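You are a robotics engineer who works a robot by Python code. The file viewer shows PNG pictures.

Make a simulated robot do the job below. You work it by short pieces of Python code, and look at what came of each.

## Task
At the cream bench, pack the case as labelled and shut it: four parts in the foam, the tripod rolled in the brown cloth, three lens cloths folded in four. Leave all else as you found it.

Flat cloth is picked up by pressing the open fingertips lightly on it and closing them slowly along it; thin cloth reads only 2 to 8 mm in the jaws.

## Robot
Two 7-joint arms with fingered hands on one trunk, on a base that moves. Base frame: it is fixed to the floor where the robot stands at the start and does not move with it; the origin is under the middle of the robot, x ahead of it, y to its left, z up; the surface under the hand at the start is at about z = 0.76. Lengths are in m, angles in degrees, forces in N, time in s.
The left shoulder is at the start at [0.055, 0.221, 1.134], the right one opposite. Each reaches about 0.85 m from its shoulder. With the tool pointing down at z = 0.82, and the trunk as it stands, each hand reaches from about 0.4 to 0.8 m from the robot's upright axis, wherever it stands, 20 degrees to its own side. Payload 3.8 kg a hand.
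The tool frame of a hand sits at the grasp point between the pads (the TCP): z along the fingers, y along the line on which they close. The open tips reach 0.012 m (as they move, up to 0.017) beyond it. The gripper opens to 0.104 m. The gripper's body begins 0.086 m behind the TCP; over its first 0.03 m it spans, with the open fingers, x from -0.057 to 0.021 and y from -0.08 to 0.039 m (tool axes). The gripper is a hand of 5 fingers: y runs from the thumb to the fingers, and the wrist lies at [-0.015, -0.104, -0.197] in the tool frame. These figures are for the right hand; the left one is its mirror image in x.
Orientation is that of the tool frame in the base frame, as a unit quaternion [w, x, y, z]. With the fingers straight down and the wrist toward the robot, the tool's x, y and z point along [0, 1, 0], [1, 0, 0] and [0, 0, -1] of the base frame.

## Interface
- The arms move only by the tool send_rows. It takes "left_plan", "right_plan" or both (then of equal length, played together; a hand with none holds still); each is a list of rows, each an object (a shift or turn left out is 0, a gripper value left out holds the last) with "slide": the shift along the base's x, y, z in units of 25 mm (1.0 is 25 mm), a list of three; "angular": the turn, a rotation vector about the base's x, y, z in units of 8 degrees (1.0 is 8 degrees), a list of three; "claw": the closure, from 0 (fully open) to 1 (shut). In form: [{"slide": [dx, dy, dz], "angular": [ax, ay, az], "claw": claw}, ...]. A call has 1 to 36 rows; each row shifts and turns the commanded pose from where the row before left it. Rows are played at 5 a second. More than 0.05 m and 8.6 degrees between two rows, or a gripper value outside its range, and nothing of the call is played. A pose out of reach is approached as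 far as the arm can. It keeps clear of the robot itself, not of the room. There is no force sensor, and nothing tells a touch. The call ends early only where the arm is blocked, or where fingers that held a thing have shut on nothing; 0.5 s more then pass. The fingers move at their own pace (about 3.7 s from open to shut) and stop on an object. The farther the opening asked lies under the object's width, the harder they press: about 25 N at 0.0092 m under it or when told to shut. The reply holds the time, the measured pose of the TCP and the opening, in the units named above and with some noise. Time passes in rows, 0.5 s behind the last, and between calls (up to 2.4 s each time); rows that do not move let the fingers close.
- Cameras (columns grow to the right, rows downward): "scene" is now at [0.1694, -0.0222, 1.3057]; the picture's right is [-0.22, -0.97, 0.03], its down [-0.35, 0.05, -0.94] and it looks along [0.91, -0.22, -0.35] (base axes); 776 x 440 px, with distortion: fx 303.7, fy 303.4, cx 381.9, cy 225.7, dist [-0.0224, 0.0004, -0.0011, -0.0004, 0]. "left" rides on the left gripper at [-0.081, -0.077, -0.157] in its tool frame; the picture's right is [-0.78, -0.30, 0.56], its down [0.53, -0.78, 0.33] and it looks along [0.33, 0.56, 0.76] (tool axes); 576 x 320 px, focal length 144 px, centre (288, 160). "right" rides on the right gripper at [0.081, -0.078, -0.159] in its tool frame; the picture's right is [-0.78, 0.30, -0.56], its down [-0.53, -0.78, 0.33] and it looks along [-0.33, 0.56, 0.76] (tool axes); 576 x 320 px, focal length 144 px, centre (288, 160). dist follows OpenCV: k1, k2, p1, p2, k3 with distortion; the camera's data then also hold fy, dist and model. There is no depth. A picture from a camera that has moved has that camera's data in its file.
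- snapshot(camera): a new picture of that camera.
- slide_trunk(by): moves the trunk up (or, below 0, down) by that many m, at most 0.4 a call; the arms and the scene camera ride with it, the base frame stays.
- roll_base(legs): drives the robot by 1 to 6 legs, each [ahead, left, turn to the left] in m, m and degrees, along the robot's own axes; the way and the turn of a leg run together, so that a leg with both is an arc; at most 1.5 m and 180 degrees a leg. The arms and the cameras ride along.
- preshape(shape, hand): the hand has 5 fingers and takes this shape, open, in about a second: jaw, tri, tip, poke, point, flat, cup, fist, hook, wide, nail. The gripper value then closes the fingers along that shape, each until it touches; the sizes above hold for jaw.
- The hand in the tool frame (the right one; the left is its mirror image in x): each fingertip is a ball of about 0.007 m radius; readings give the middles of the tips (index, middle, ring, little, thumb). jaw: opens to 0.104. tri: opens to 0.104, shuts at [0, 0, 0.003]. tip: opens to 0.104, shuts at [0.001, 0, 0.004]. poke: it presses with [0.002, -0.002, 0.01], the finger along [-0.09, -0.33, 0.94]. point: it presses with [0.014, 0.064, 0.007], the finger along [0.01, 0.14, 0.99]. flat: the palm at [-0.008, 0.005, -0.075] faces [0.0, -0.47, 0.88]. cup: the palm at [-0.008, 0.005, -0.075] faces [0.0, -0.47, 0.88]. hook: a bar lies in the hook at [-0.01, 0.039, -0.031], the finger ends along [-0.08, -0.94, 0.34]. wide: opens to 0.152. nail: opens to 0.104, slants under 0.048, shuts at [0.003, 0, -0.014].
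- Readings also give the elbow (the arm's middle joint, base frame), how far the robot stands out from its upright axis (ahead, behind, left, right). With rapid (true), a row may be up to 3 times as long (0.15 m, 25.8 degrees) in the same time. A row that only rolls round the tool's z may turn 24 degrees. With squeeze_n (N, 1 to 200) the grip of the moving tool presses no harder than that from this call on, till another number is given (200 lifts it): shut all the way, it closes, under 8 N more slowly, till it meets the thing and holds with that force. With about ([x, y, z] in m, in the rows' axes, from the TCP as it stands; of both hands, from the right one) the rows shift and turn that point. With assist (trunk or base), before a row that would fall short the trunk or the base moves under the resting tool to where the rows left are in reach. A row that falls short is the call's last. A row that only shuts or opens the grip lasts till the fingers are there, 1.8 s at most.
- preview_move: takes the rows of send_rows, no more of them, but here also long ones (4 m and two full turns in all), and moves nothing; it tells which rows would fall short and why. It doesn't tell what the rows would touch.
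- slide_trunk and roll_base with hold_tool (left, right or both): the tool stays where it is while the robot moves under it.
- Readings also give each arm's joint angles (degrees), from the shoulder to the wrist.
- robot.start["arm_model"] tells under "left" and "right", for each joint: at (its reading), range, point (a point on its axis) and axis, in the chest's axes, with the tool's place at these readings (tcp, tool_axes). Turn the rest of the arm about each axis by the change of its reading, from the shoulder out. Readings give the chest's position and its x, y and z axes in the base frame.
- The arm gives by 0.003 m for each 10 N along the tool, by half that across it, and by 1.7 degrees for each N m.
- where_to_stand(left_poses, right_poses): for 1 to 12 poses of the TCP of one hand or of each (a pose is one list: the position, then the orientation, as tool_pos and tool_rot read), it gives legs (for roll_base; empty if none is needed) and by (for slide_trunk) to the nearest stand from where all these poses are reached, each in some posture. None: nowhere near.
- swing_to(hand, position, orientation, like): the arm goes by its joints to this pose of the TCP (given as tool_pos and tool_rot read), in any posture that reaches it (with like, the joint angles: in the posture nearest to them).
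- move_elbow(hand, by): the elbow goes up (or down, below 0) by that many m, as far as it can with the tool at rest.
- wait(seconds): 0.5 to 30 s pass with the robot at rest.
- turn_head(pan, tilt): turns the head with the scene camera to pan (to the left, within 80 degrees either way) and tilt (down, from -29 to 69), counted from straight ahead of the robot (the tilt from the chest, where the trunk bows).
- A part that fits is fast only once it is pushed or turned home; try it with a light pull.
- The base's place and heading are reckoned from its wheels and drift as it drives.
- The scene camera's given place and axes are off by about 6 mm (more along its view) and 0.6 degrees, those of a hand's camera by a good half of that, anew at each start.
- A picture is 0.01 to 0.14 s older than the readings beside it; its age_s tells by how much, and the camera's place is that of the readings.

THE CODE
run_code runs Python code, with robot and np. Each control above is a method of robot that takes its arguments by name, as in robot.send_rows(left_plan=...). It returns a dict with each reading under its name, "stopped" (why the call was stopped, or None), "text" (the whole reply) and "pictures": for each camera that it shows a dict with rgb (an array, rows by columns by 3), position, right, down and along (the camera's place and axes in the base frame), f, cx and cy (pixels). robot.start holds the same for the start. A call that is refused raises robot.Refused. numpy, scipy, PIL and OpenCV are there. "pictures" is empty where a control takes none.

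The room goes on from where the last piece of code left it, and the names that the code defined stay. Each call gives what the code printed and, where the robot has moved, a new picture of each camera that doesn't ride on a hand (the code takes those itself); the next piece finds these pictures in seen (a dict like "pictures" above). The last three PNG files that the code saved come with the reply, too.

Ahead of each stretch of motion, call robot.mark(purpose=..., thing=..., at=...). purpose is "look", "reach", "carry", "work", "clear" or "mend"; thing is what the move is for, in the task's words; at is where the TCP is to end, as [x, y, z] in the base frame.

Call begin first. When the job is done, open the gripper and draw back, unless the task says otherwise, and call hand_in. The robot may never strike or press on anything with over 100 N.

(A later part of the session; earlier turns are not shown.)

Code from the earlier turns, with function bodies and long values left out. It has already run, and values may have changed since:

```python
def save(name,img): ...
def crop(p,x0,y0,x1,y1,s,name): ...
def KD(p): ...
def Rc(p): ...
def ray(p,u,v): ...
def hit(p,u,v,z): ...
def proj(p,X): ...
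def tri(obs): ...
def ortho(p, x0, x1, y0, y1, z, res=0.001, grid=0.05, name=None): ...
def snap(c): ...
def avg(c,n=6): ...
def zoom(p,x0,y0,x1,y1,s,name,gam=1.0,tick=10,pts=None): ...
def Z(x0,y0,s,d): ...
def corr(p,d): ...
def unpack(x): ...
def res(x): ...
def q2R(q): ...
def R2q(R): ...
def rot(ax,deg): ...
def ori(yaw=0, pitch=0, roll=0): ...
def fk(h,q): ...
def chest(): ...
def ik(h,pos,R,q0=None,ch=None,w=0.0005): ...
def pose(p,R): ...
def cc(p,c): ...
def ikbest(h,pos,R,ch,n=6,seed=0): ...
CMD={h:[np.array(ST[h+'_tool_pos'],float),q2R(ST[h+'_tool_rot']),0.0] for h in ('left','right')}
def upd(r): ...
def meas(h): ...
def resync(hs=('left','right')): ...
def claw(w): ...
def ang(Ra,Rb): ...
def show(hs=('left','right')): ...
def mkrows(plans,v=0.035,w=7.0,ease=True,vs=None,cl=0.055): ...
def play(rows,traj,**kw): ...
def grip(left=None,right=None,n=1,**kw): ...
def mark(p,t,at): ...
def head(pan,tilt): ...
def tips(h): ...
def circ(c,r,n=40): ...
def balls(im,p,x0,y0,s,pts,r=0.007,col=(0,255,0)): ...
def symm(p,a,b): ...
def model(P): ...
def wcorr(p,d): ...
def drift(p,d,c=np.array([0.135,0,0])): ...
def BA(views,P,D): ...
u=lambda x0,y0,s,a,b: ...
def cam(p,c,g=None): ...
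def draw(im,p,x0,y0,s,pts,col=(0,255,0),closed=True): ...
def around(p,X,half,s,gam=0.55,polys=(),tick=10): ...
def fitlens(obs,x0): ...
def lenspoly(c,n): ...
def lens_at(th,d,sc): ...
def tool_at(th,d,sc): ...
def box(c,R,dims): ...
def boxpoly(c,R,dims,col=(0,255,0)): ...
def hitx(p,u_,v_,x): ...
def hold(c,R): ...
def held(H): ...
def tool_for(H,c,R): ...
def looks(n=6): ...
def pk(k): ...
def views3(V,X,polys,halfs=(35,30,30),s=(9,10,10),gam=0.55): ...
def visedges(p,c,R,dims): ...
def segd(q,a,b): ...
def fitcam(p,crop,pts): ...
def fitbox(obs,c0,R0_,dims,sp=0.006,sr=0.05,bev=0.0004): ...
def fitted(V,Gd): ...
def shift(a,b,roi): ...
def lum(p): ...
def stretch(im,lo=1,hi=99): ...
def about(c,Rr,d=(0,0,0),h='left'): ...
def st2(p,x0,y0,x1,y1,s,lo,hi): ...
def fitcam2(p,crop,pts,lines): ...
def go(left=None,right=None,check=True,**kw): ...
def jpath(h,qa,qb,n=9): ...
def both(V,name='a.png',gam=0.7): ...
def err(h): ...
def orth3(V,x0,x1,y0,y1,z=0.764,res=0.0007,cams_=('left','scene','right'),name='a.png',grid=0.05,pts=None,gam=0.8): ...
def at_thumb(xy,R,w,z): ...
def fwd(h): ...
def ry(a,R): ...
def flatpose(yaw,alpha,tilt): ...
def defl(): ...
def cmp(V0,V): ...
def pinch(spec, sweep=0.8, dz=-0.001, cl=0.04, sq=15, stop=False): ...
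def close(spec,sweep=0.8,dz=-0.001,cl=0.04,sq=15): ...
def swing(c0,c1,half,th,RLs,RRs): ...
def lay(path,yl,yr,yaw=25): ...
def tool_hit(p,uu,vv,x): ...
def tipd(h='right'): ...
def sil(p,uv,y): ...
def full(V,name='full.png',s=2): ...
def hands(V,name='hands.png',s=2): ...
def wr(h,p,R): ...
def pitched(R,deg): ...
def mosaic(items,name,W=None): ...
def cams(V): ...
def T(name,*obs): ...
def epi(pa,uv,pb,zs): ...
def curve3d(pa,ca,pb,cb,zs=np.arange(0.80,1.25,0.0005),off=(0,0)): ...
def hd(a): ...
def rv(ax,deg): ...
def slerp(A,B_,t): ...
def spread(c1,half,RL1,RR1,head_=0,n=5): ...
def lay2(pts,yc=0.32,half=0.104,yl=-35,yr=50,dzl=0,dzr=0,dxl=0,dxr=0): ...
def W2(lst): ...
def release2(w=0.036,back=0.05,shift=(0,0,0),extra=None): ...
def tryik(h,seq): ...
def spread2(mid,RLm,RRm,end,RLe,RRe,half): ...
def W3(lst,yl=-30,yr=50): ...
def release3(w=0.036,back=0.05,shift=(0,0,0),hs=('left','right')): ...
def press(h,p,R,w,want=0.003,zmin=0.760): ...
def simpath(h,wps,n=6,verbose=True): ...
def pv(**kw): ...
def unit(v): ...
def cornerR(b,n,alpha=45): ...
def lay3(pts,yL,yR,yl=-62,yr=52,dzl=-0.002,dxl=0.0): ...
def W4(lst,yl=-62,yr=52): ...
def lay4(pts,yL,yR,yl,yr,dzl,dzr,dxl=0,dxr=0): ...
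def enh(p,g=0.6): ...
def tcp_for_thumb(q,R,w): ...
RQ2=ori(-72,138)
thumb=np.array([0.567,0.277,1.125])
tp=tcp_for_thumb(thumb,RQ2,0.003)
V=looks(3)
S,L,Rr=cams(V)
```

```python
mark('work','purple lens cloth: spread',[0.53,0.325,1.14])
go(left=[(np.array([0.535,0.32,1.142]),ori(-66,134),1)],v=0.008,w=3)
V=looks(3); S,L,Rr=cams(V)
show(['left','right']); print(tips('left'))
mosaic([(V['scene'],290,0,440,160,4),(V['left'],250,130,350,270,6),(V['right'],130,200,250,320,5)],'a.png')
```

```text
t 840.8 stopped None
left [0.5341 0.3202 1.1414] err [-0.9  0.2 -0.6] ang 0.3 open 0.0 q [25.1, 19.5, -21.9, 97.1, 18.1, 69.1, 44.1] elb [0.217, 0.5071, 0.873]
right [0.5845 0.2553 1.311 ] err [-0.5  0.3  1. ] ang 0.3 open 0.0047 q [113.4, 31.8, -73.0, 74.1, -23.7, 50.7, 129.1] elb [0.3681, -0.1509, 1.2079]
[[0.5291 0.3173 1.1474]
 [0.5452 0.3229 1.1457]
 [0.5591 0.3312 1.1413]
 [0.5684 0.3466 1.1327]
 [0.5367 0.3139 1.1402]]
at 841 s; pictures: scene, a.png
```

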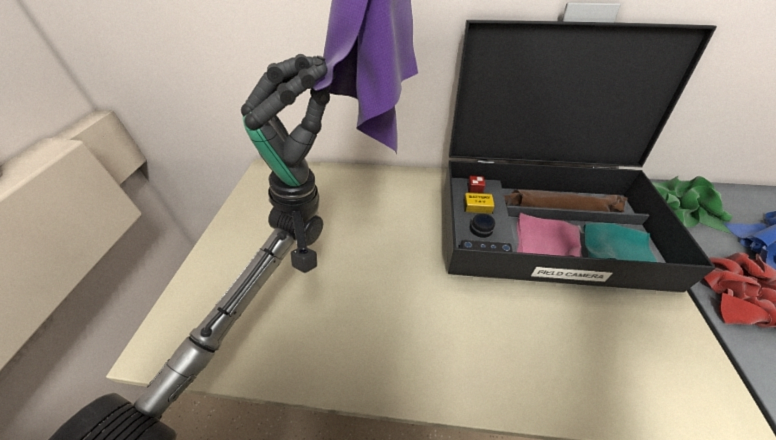

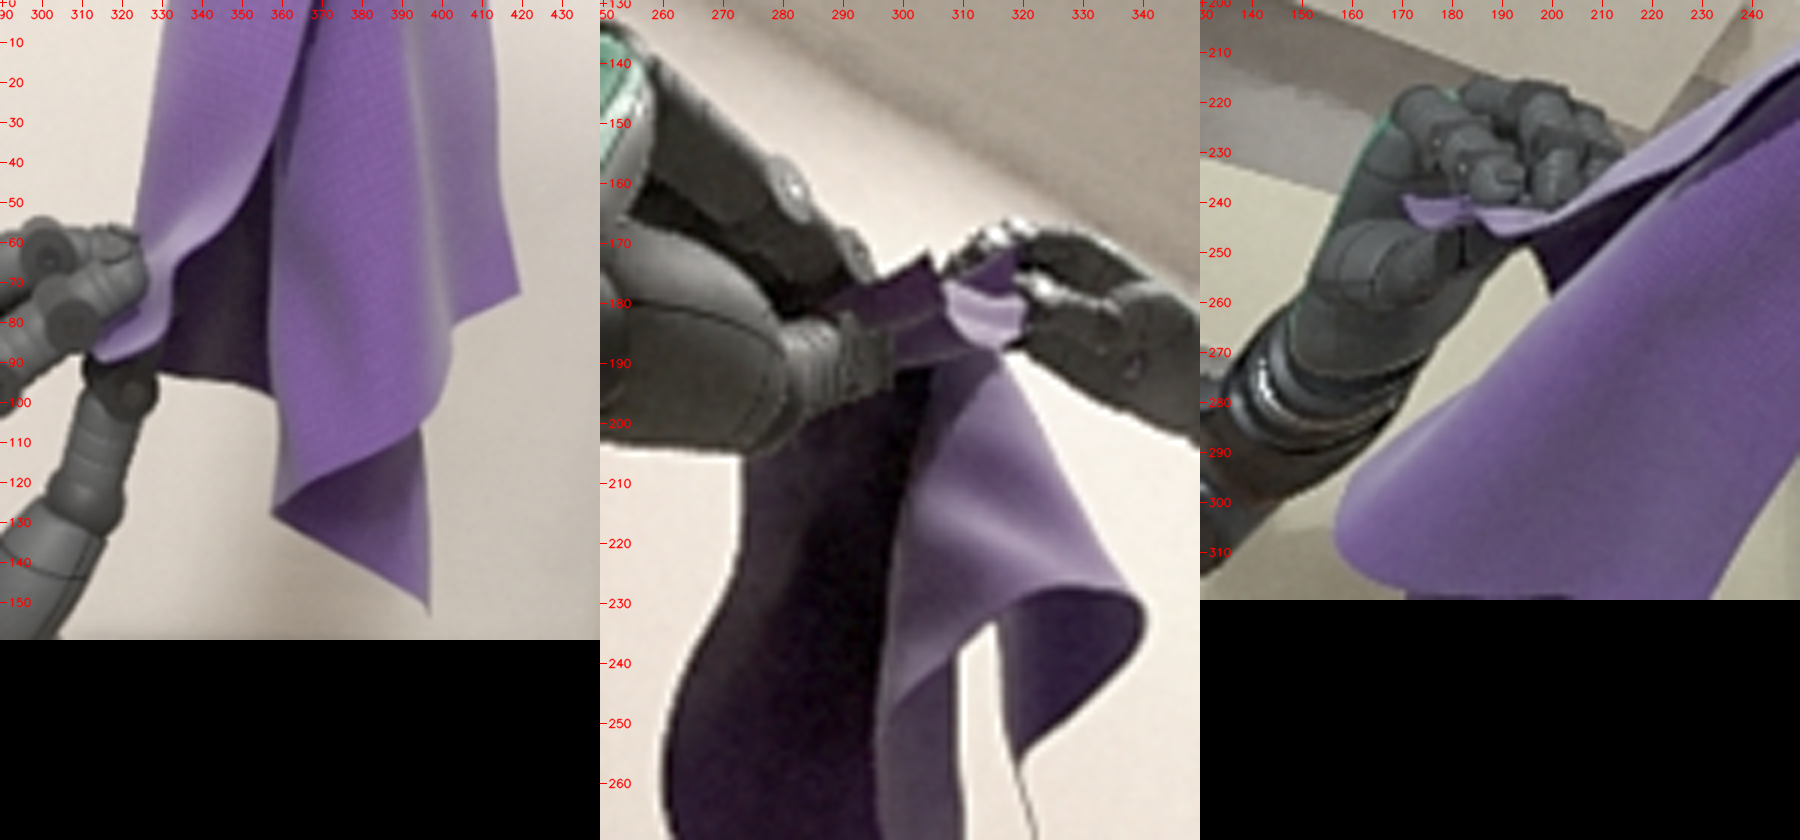

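```python
Ra=CMD['right'][1].copy(); Rb=ori(60,30)
WL=[(np.array([0.535,0.358,1.152]),ori(-56,112),1),(np.array([0.555,0.393,1.14]),ori(-45,82),1),(np.array([0.55,0.408,1.10]),ori(-50,48),1),(np.array([0.51,0.412,1.03]),ori(-60,30),1)]
WR=[(np.array([0.577,0.25,1.288]),slerp(Ra,Rb,0.15),1),(np.array([0.565,0.245,1.238]),slerp(Ra,Rb,0.35),1),(np.array([0.545,0.238,1.153]),slerp(Ra,Rb,0.65),1),(np.array([0.508,0.23,1.025]),Rb,1)]
for a,b in zip(WL,WR): print(np.round(np.linalg.norm(a[0]-b[0]),3))
print(pv(left=WL,right=WR))
```

```text
0.179
0.178
0.178
0.182
every row is in reach
left
at 842 s; pictures: scene
```

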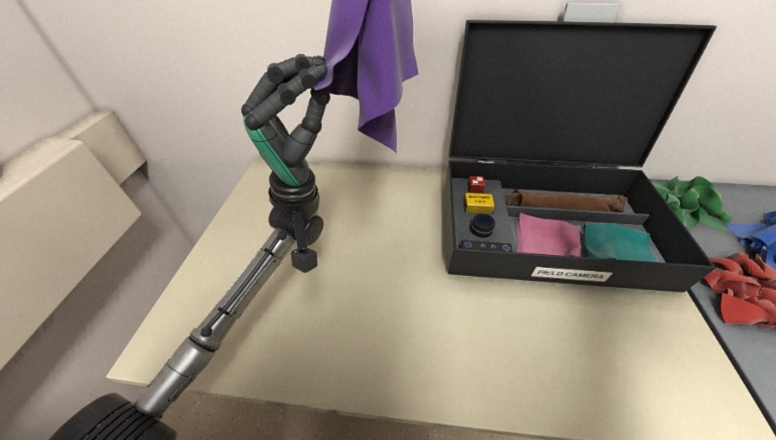

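```python
mark('work','purple lens cloth: spread',[0.555,0.393,1.14])
go(left=WL[:2],right=WR[:2],v=0.012,w=5)
V=looks(3); S,L,Rr=cams(V)
show(['left','right']); print(tips('left'))
mosaic([(V['scene'],220,0,460,200,4),(V['left'],230,120,400,320,4)],'a.png')
```

```text
t 845.1 stopped None
left [0.5544 0.3927 1.14  ] err [-0.6 -0.3  0. ] ang 0.3 open 0.0 q [0.2, 61.6, 7.7, 125.4, 21.3, 22.0, 50.5] elb [0.1211, 0.6789, 0.9949]
right [0.5651 0.2451 1.2396] err [0.1 0.1 1.6] ang 0.5 open 0.0047 q [116.5, 43.5, -83.1, 94.9, -32.8, 36.4, 140.1] elb [0.336, -0.201, 1.207]
[[0.5543 0.3848 1.1443]
 [0.5656 0.3973 1.141 ]
 [0.5738 0.4119 1.1397]
 [0.575  0.4316 1.1425]
 [0.5565 0.3906 1.1344]]
at 845 s; pictures: scene, a.png
```

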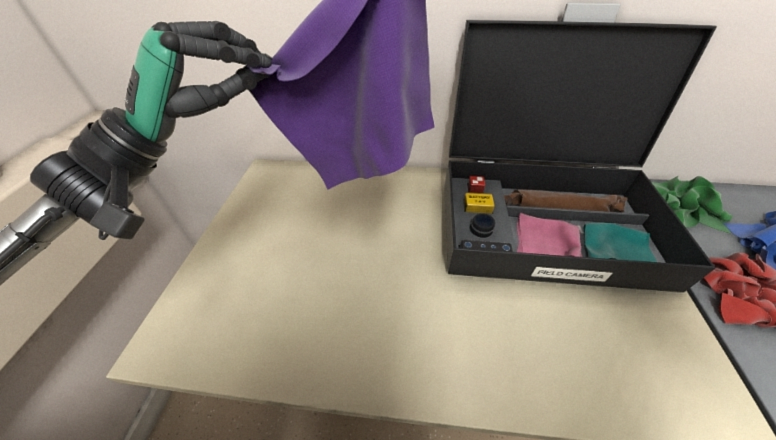

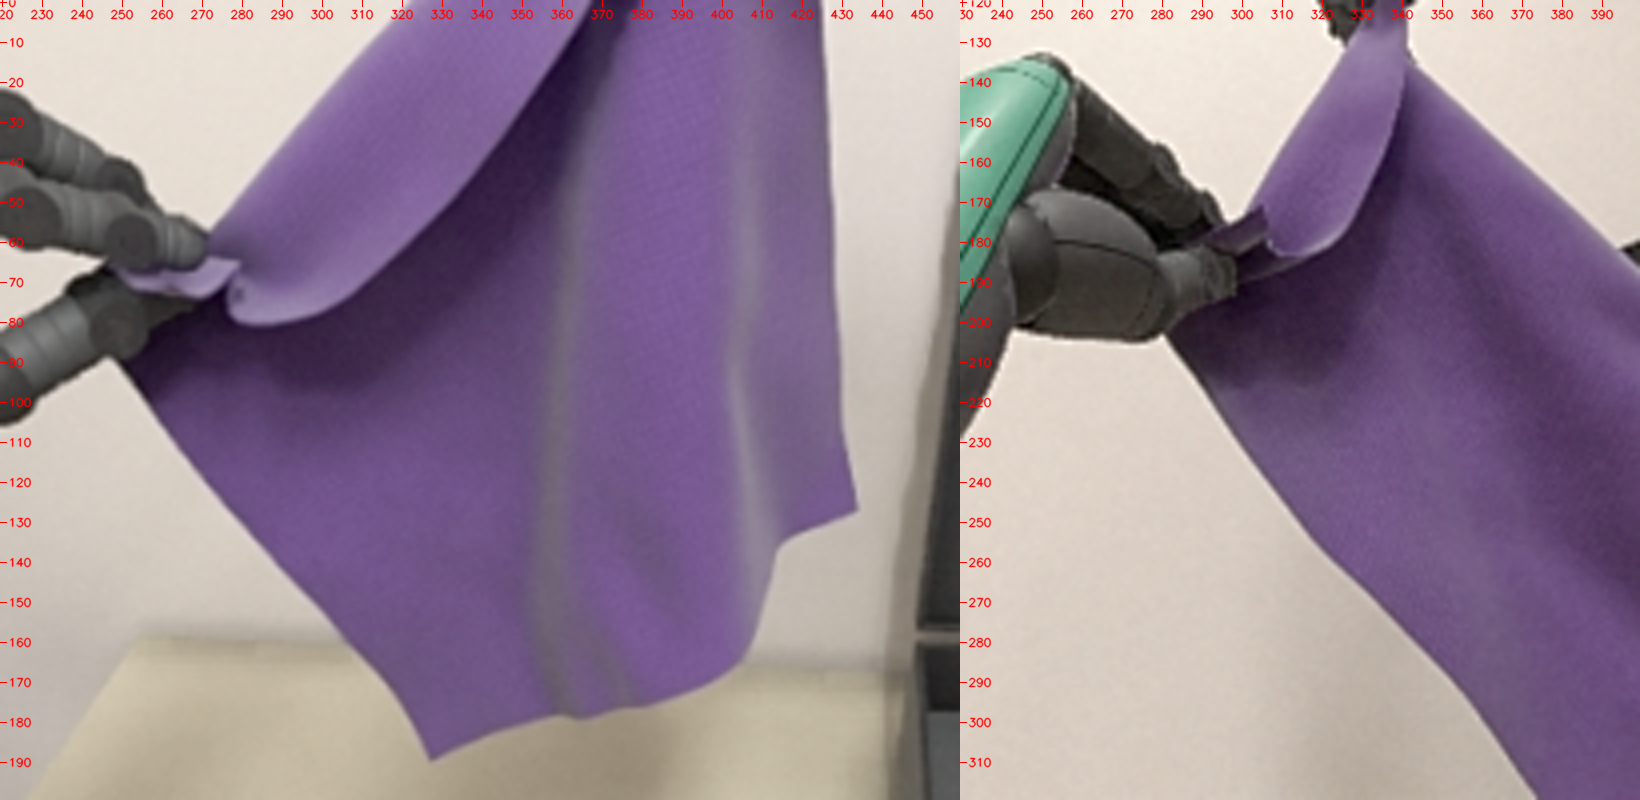

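```python
mark('work','purple lens cloth: spread',[0.51,0.412,1.03])
go(left=WL[2:],right=WR[2:],v=0.014,w=5)
head(8,50)
V=looks(3); S,L,Rr=cams(V)
show(['left','right']); print(tips('left'))
full(V); hands(V)
```

```text
t 850.5 stopped None
left [0.5097 0.4116 1.0295] err [-0.3 -0.4 -0.5] ang 0.3 open 0.0 q [-47.4, 86.3, 60.0, 121.9, -42.7, 41.1, 127.2] elb [0.1259, 0.7131, 1.1249]
right [0.5077 0.2304 1.0267] err [-0.3  0.4  1.7] ang 0.4 open 0.0047 q [148.6, 40.4, -139.2, 128.8, -26.4, -8.4, 142.4] elb [0.2852, -0.1962, 1.2979]
[[0.5074 0.4025 1.0283]
 [0.5212 0.414  1.0264]
 [0.5333 0.4253 1.0293]
 [0.5432 0.4377 1.0415]
 [0.5084 0.4138 1.0237]]
at 851 s; pictures: scene, full.png, hands.png
```

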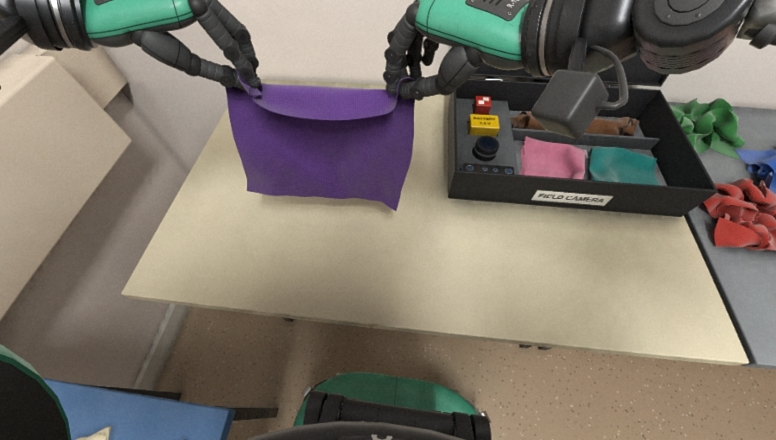

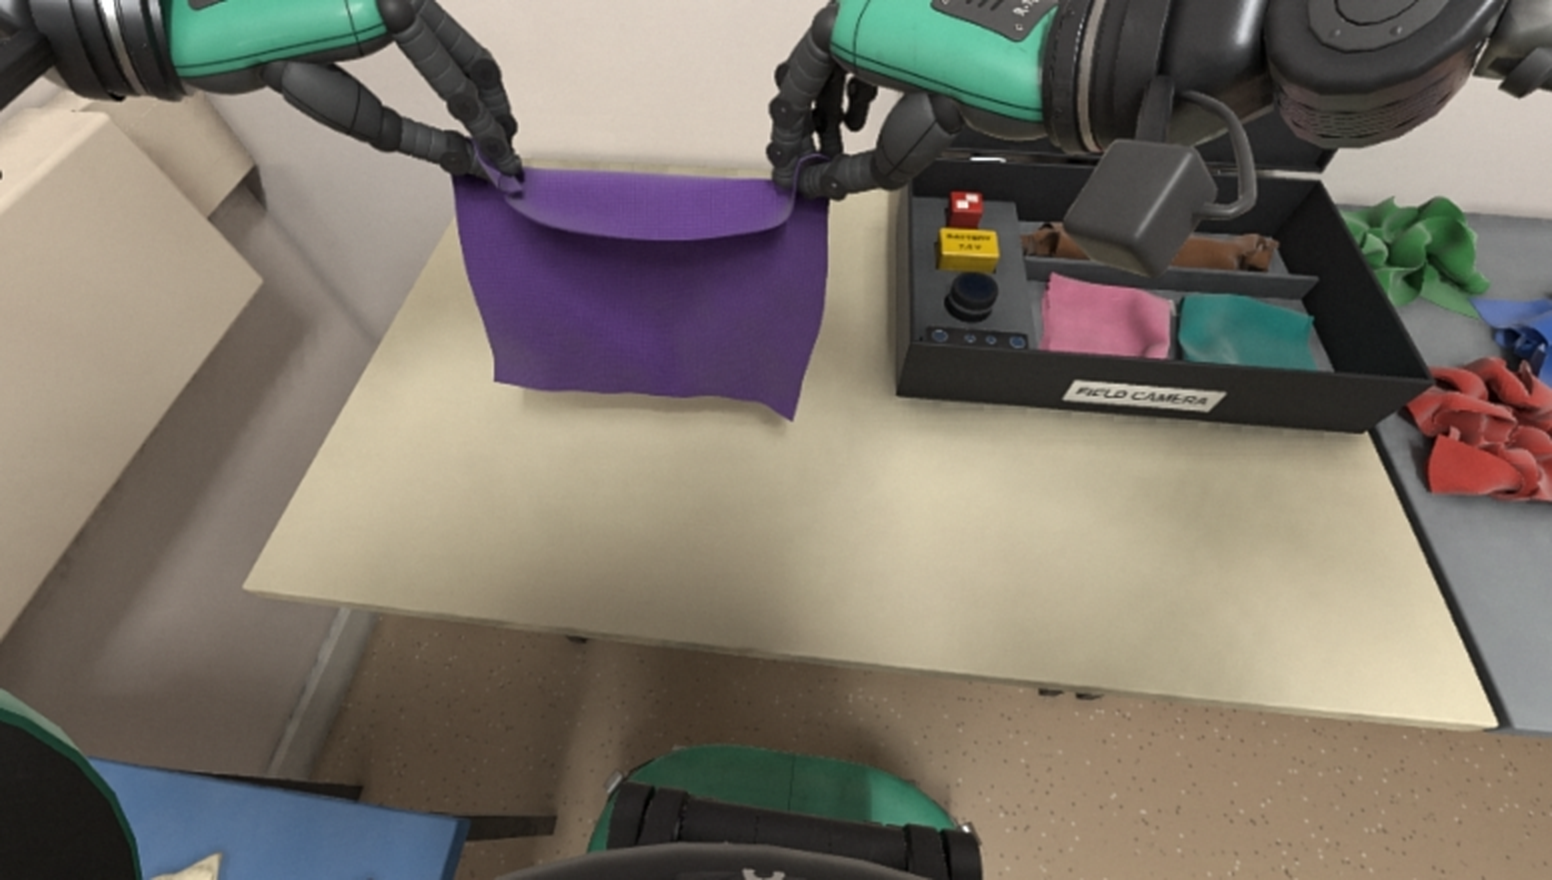

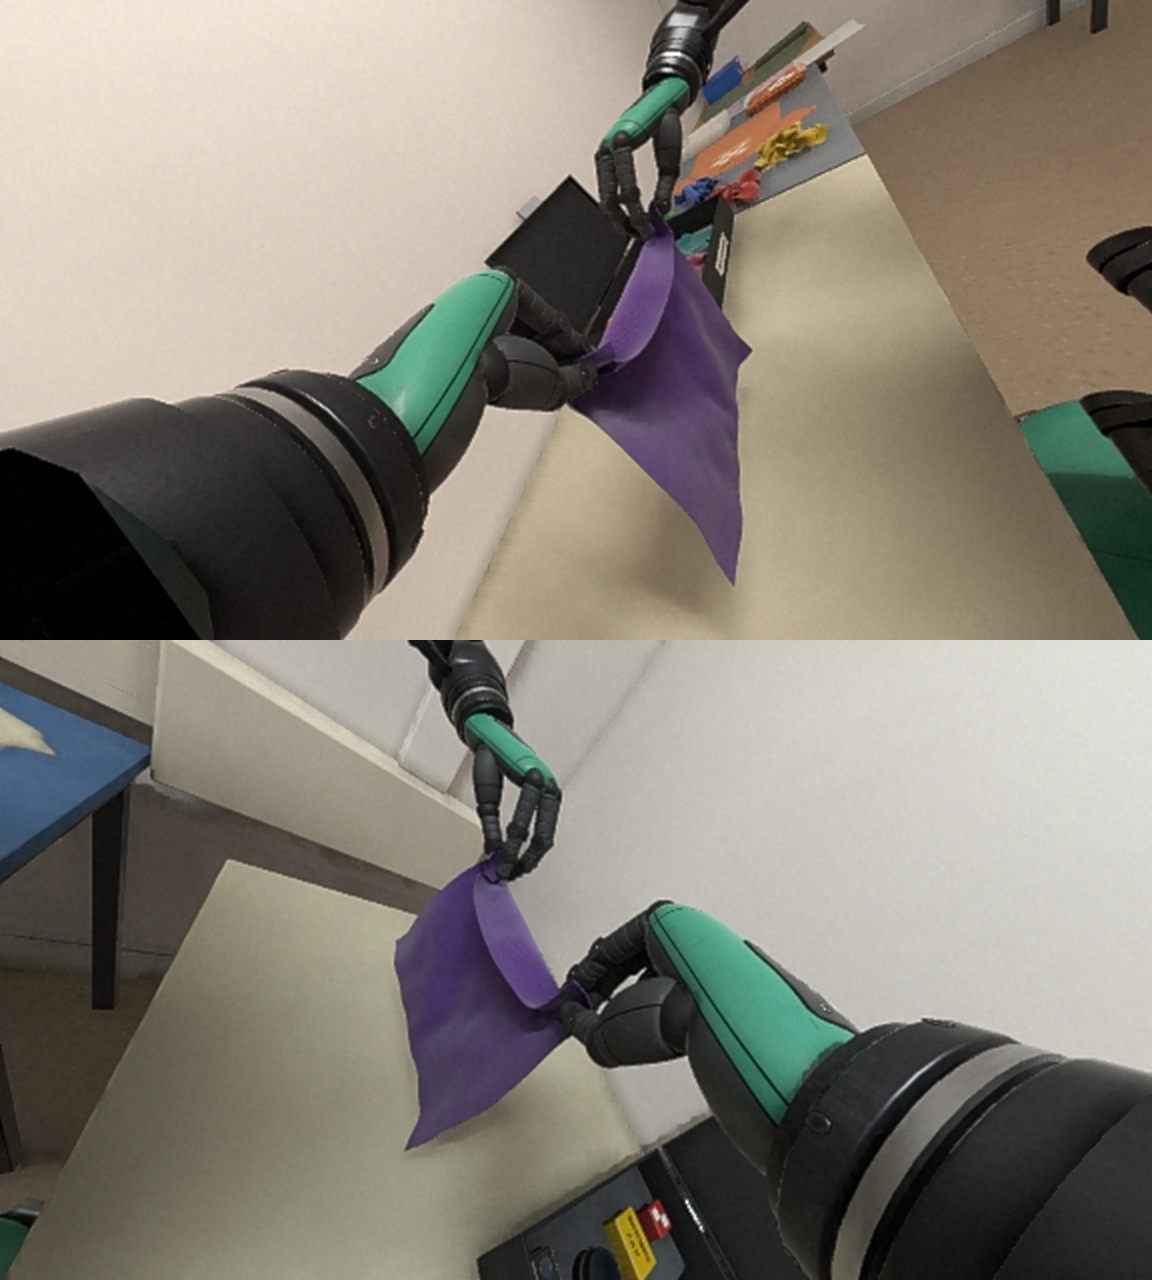

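```python
T('LL',(S,247.5,190.5),(L,367,292),(Rr,198,150))
T('LR',(S,396.5,210),(L,376,175),(Rr,203,255))
T('lipmid',(S,328,119.5),(Rr,248,162))
mosaic([(V['scene'],210,60,290,130,8),(V['scene'],360,60,440,130,8)],'a.png')
mosaic([(V['left'],270,150,340,220,10),(V['right'],250,150,320,220,10)],'b.png')
```

```text
LL [0.4774 0.4732 0.8498] [[-0.1, 0.9], [0.7, 0.1], [1.0, -0.2]]
LR [0.4869 0.23   0.8234] [[0.7, 0.6], [0.7, 0.1], [1.6, -1.3]]
lipmid [0.5123 0.325  0.9736] [[0.3, 1.9], [1.1, -0.7]]
at 851 s; pictures: a.png, b.png
```

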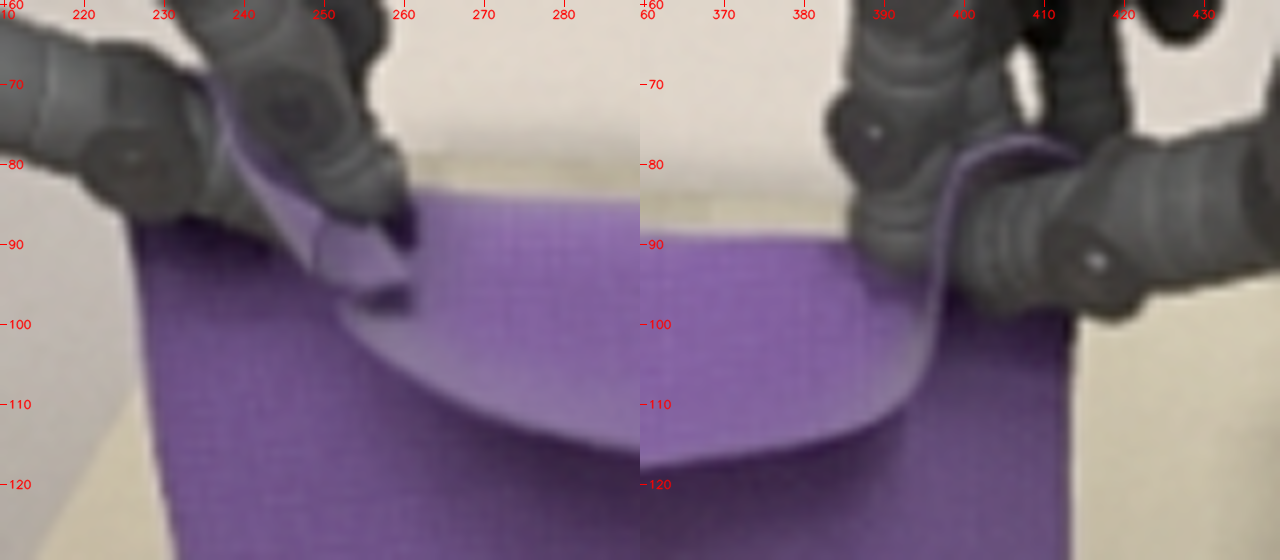

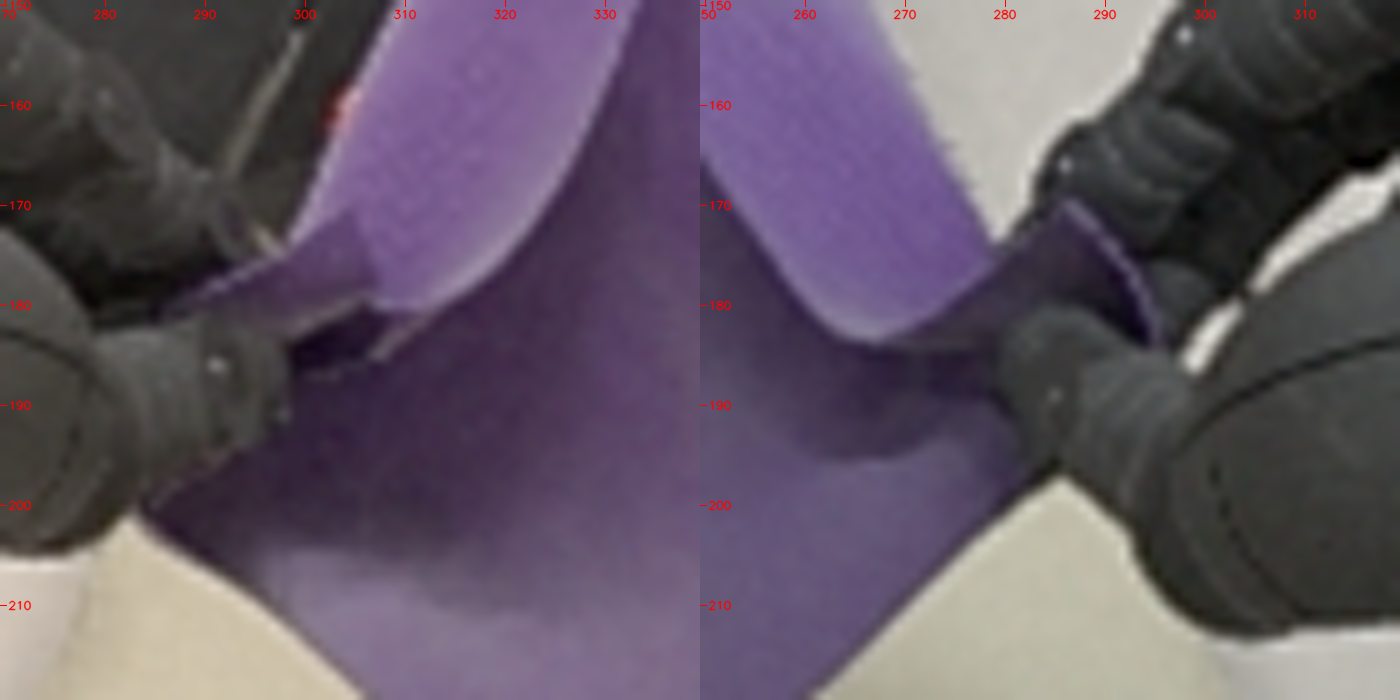

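```python
mark('work','purple lens cloth: first fold',[0.51,0.414,0.995])
go(left=[(np.array([0.51,0.414,0.993]),ori(-60,30),1)],right=[(np.array([0.508,0.224,1.011]),ori(60,30),1)],v=0.006)
V=looks(3); S,L,Rr=cams(V)
show(['left','right'])
mosaic([(V['scene'],200,60,440,240,4)],'a.png'); hands(V)
```

```text
t 852.7 stopped None
left [0.5092 0.4129 0.9924] err [-0.8 -1.1 -0.6] ang 0.2 open 0.0 q [-49.3, 85.9, 55.4, 121.7, -40.7, 37.7, 120.1] elb [0.124, 0.713, 1.121]
right [0.5077 0.2247 1.0121] err [-0.3  0.7  1.1] ang 0.5 open 0.0047 q [146.1, 41.9, -139.6, 129.2, -27.8, -9.1, 140.7] elb [0.289, -0.2018, 1.2869]
at 853 s; pictures: scene, a.png, hands.png
```

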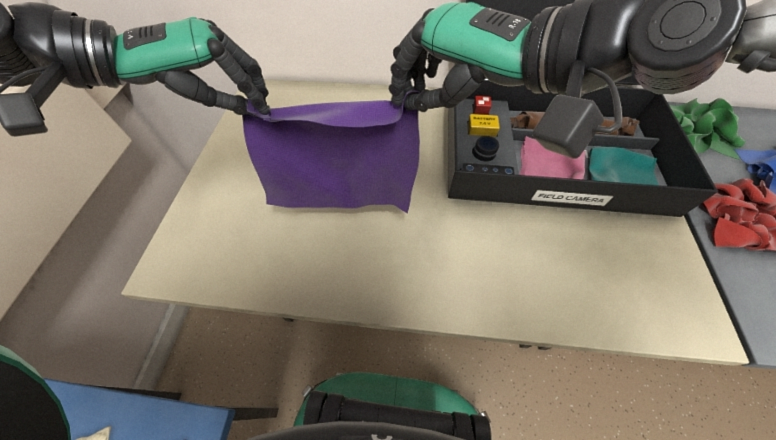

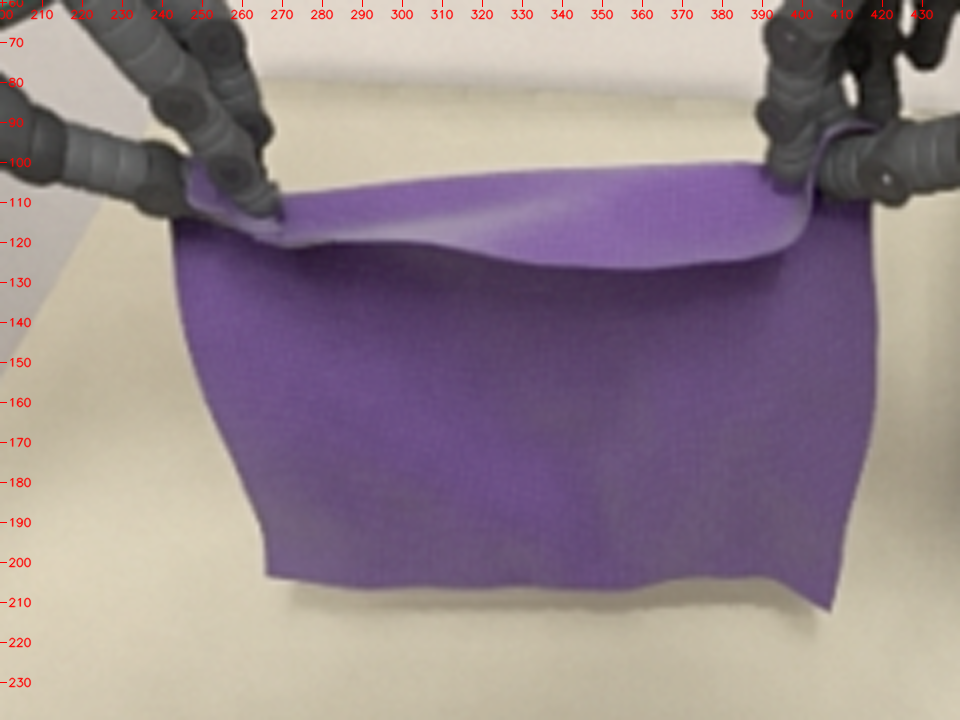

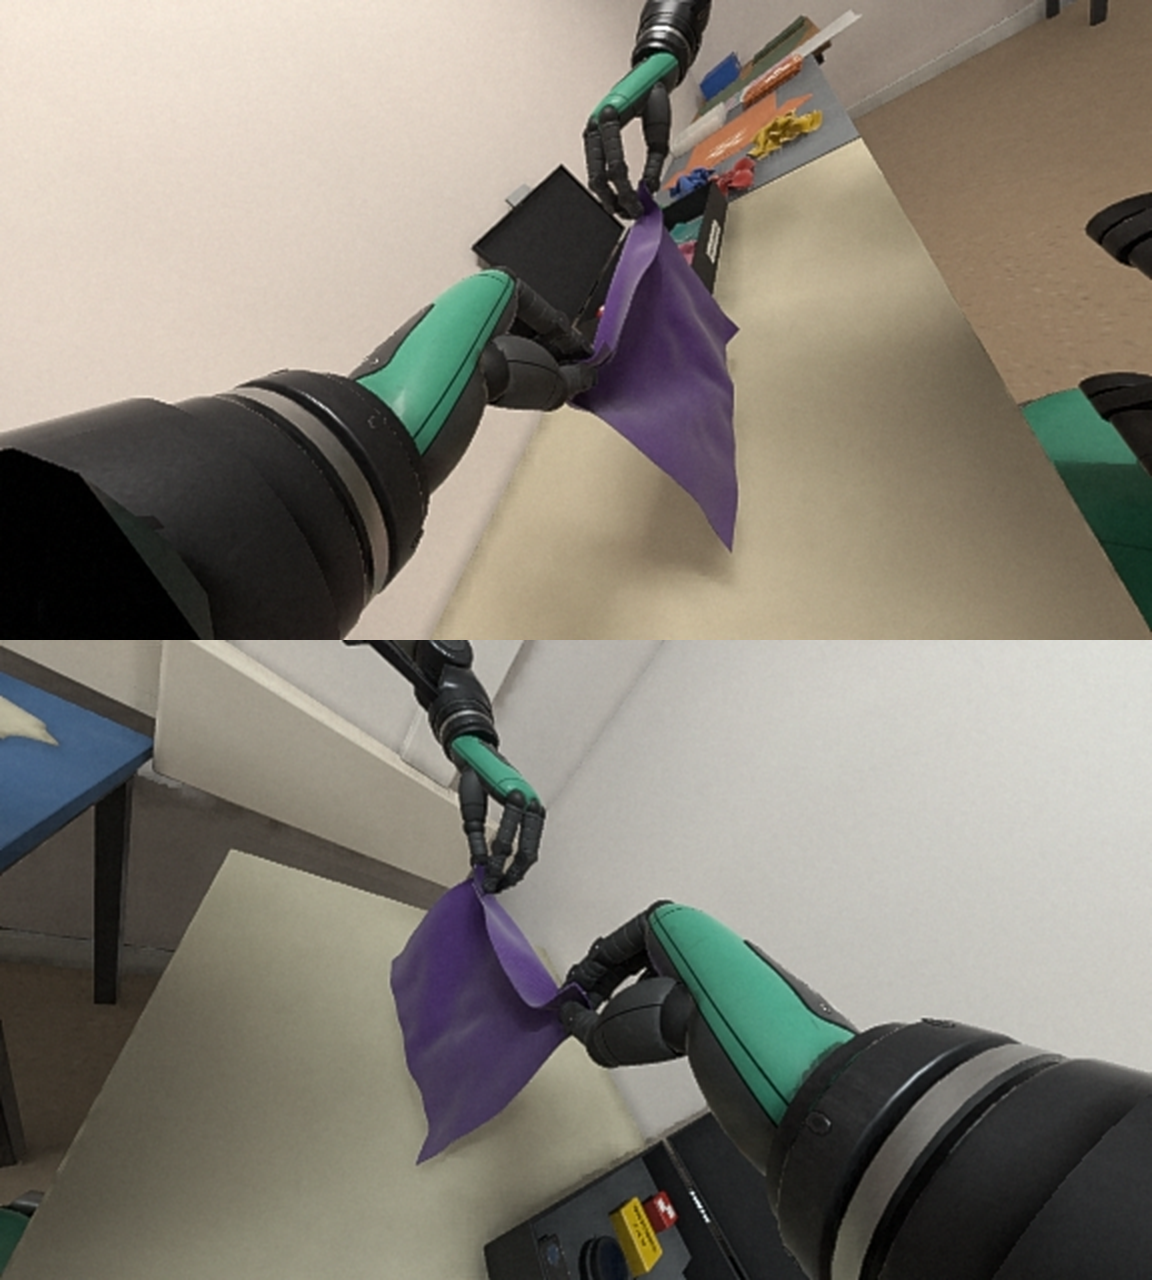

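```python
T('LL',(S,266,203.5),(L,365.5,276),(Rr,196,162))
T('LR',(S,407.5,212.5),(L,369.5,164.5),(Rr,208.5,262))
T('lipmid',(S,340,126),(Rr,249,153))
LW,RW=lay4([(0.53,0.974,30),(0.61,0.916,32),(0.695,0.85,34)],0.4135,0.2245,-60,60,-0.018,0)
print(pv(left=LW,right=RW))
print(simpath('right',[(p,R) for p,R,c in RW]))
print(simpath('left',[(p,R) for p,R,c in LW]))
```

```text
LL [0.4829 0.4557 0.8065] [[1.9, 1.6], [0.7, 0.9], [1.3, -1.2]]
LR [0.4949 0.2115 0.8078] [[0.8, 0.4], [0.7, 0.1], [1.4, -1.4]]
lipmid [0.4879 0.3022 0.9894] [[-0.0, -0.2], [-0.2, 0.1]]
every row is in reach
left 
[0.53  0.224 0.974] [ 136.   42. -137.  124.  -33.  -10.  139.] 0.0 elb [ 0.31 -0.2   1.25]
[0.61  0.224 0.916] [ 105.   43. -115.  104.  -45.   -0.  135.] 0.0 elb [ 0.35 -0.2   1.15]
[0.695 0.224 0.85 ] [ 75.  32. -84.  74. -44.  18. 112.] 0.0 elb [ 0.36 -0.15  1.03]
None
[0.53  0.414 0.956] [-53.  92.  51. 116. -31.  33. 108.] 0.0 elb [0.15 0.71 1.13]
[0.61  0.414 0.898] [-64. 112.  48.  95.   6.  33.  74.] 0.0 elb [0.24 0.68 1.15]
[0.695 0.414 0.832] [-64. 145.  18.  71.  61.  51.  43.] 1.5702 elb [0.35 0.58 1.18]
None
at 853 s; pictures: scene
```

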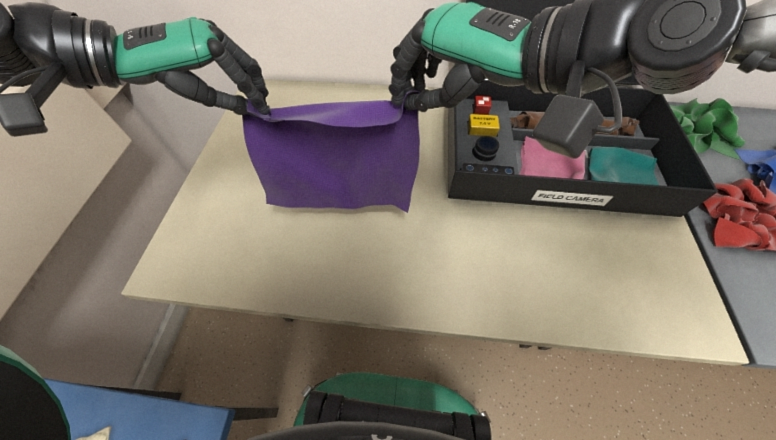

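```python
mark('work','purple lens cloth: first fold',[0.695,0.4135,0.832])
go(left=LW,right=RW,v=0.012)
V=looks(3); S,L,Rr=cams(V)
show(['left','right'])
mosaic([(V['scene'],220,70,460,230,5)],'a.png'); hands(V)
```

```text
t 859.1 stopped None
left [0.6944 0.4115 0.8306] err [-0.6 -2.  -1.4] ang 0.4 open 0.0 q [47.3, 38.0, -29.7, 62.6, -65.1, 58.5, 100.9] elb [0.282, 0.588, 0.9619]
right [0.6937 0.2251 0.8511] err [-1.3  0.6  1.1] ang 0.6 open 0.0047 q [75.6, 32.2, -84.1, 74.8, -45.7, 17.9, 113.4] elb [0.3579, -0.1521, 1.0319]
at 859 s; pictures: scene, a.png, hands.png
```

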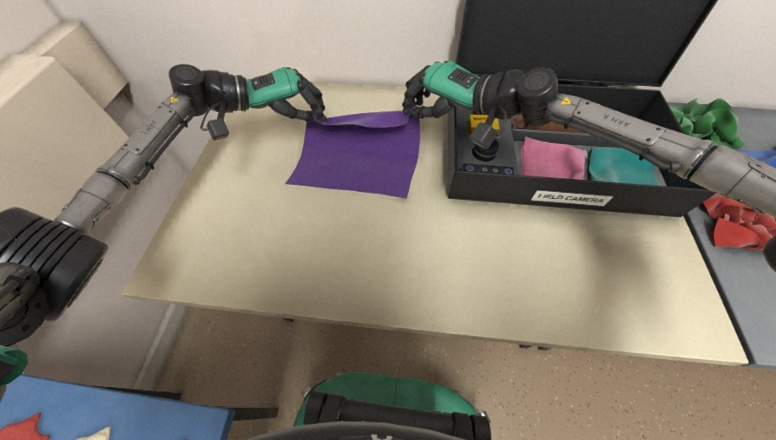

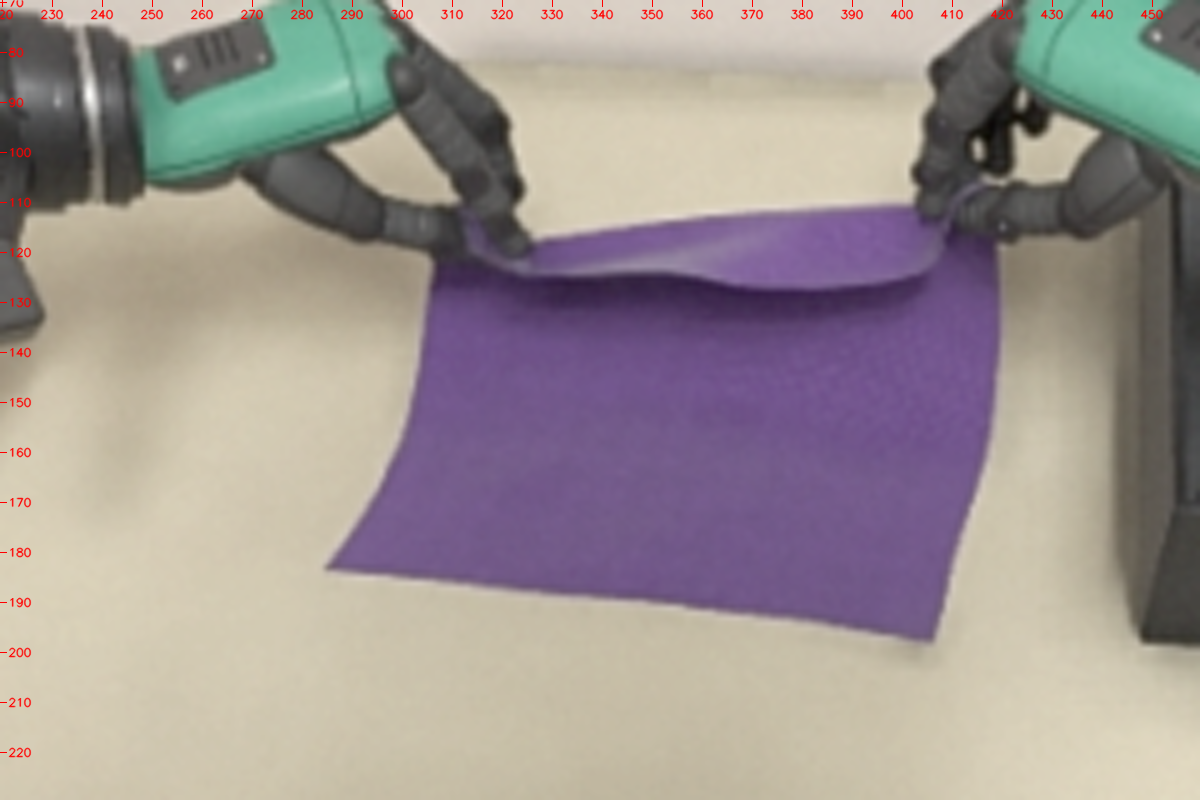

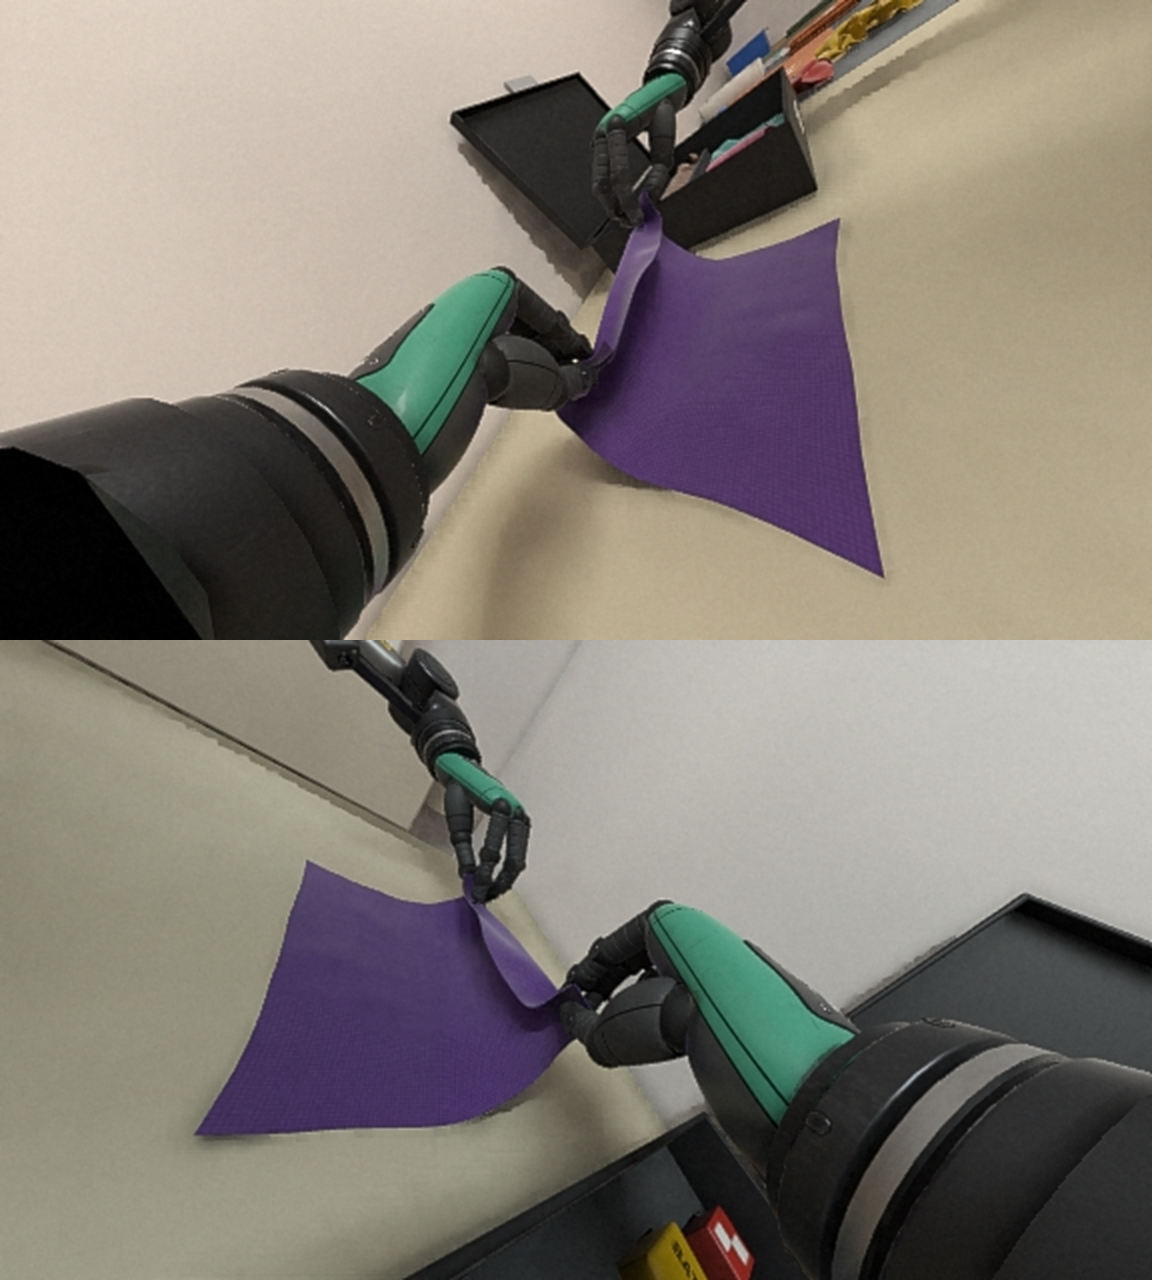

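```python
print(hit(S,285,183.3,0.764),hit(S,406.3,198,0.764))
T('LL',(S,285,183.3),(L,442,288.5),(Rr,154,110))
T('LR',(S,406.3,198),(L,419.5,109.5),(Rr,97.5,247.5))
for uv in [(298,165),(302,152),(412,172),(417,158),(350,190)]: print(uv,hit(S,*uv,0.764))
mosaic([(V['scene'],295,95,345,135,14),(V['scene'],385,95,435,135,14)],'a.png')
mosaic([(V['left'],270,150,340,220,10),(V['right'],250,150,320,220,10)],'b.png')
mosaic([(V['left'],295,80,345,130,14),(V['right'],215,100,265,150,14)],'c.png')
```

```text
[0.5667 0.4636 0.764 ] [0.5589 0.2186 0.764 ]
LL [0.5673 0.4634 0.7607] [[0.6, 0.8], [7.0, 3.0], [3.2, 0.0]]
LR [0.5568 0.2161 0.7672] [[1.3, 0.0], [3.6, -0.6], [9.6, -4.6]]
(298, 165) [0.6175 0.451  0.764 ]
(302, 152) [0.655  0.4528 0.764 ]
(412, 172) [0.6257 0.2132 0.764 ]
(417, 158) [0.6655 0.2059 0.764 ]
(350, 190) [0.5653 0.3301 0.764 ]
at 859 s; pictures: a.png, b.png, c.png
```

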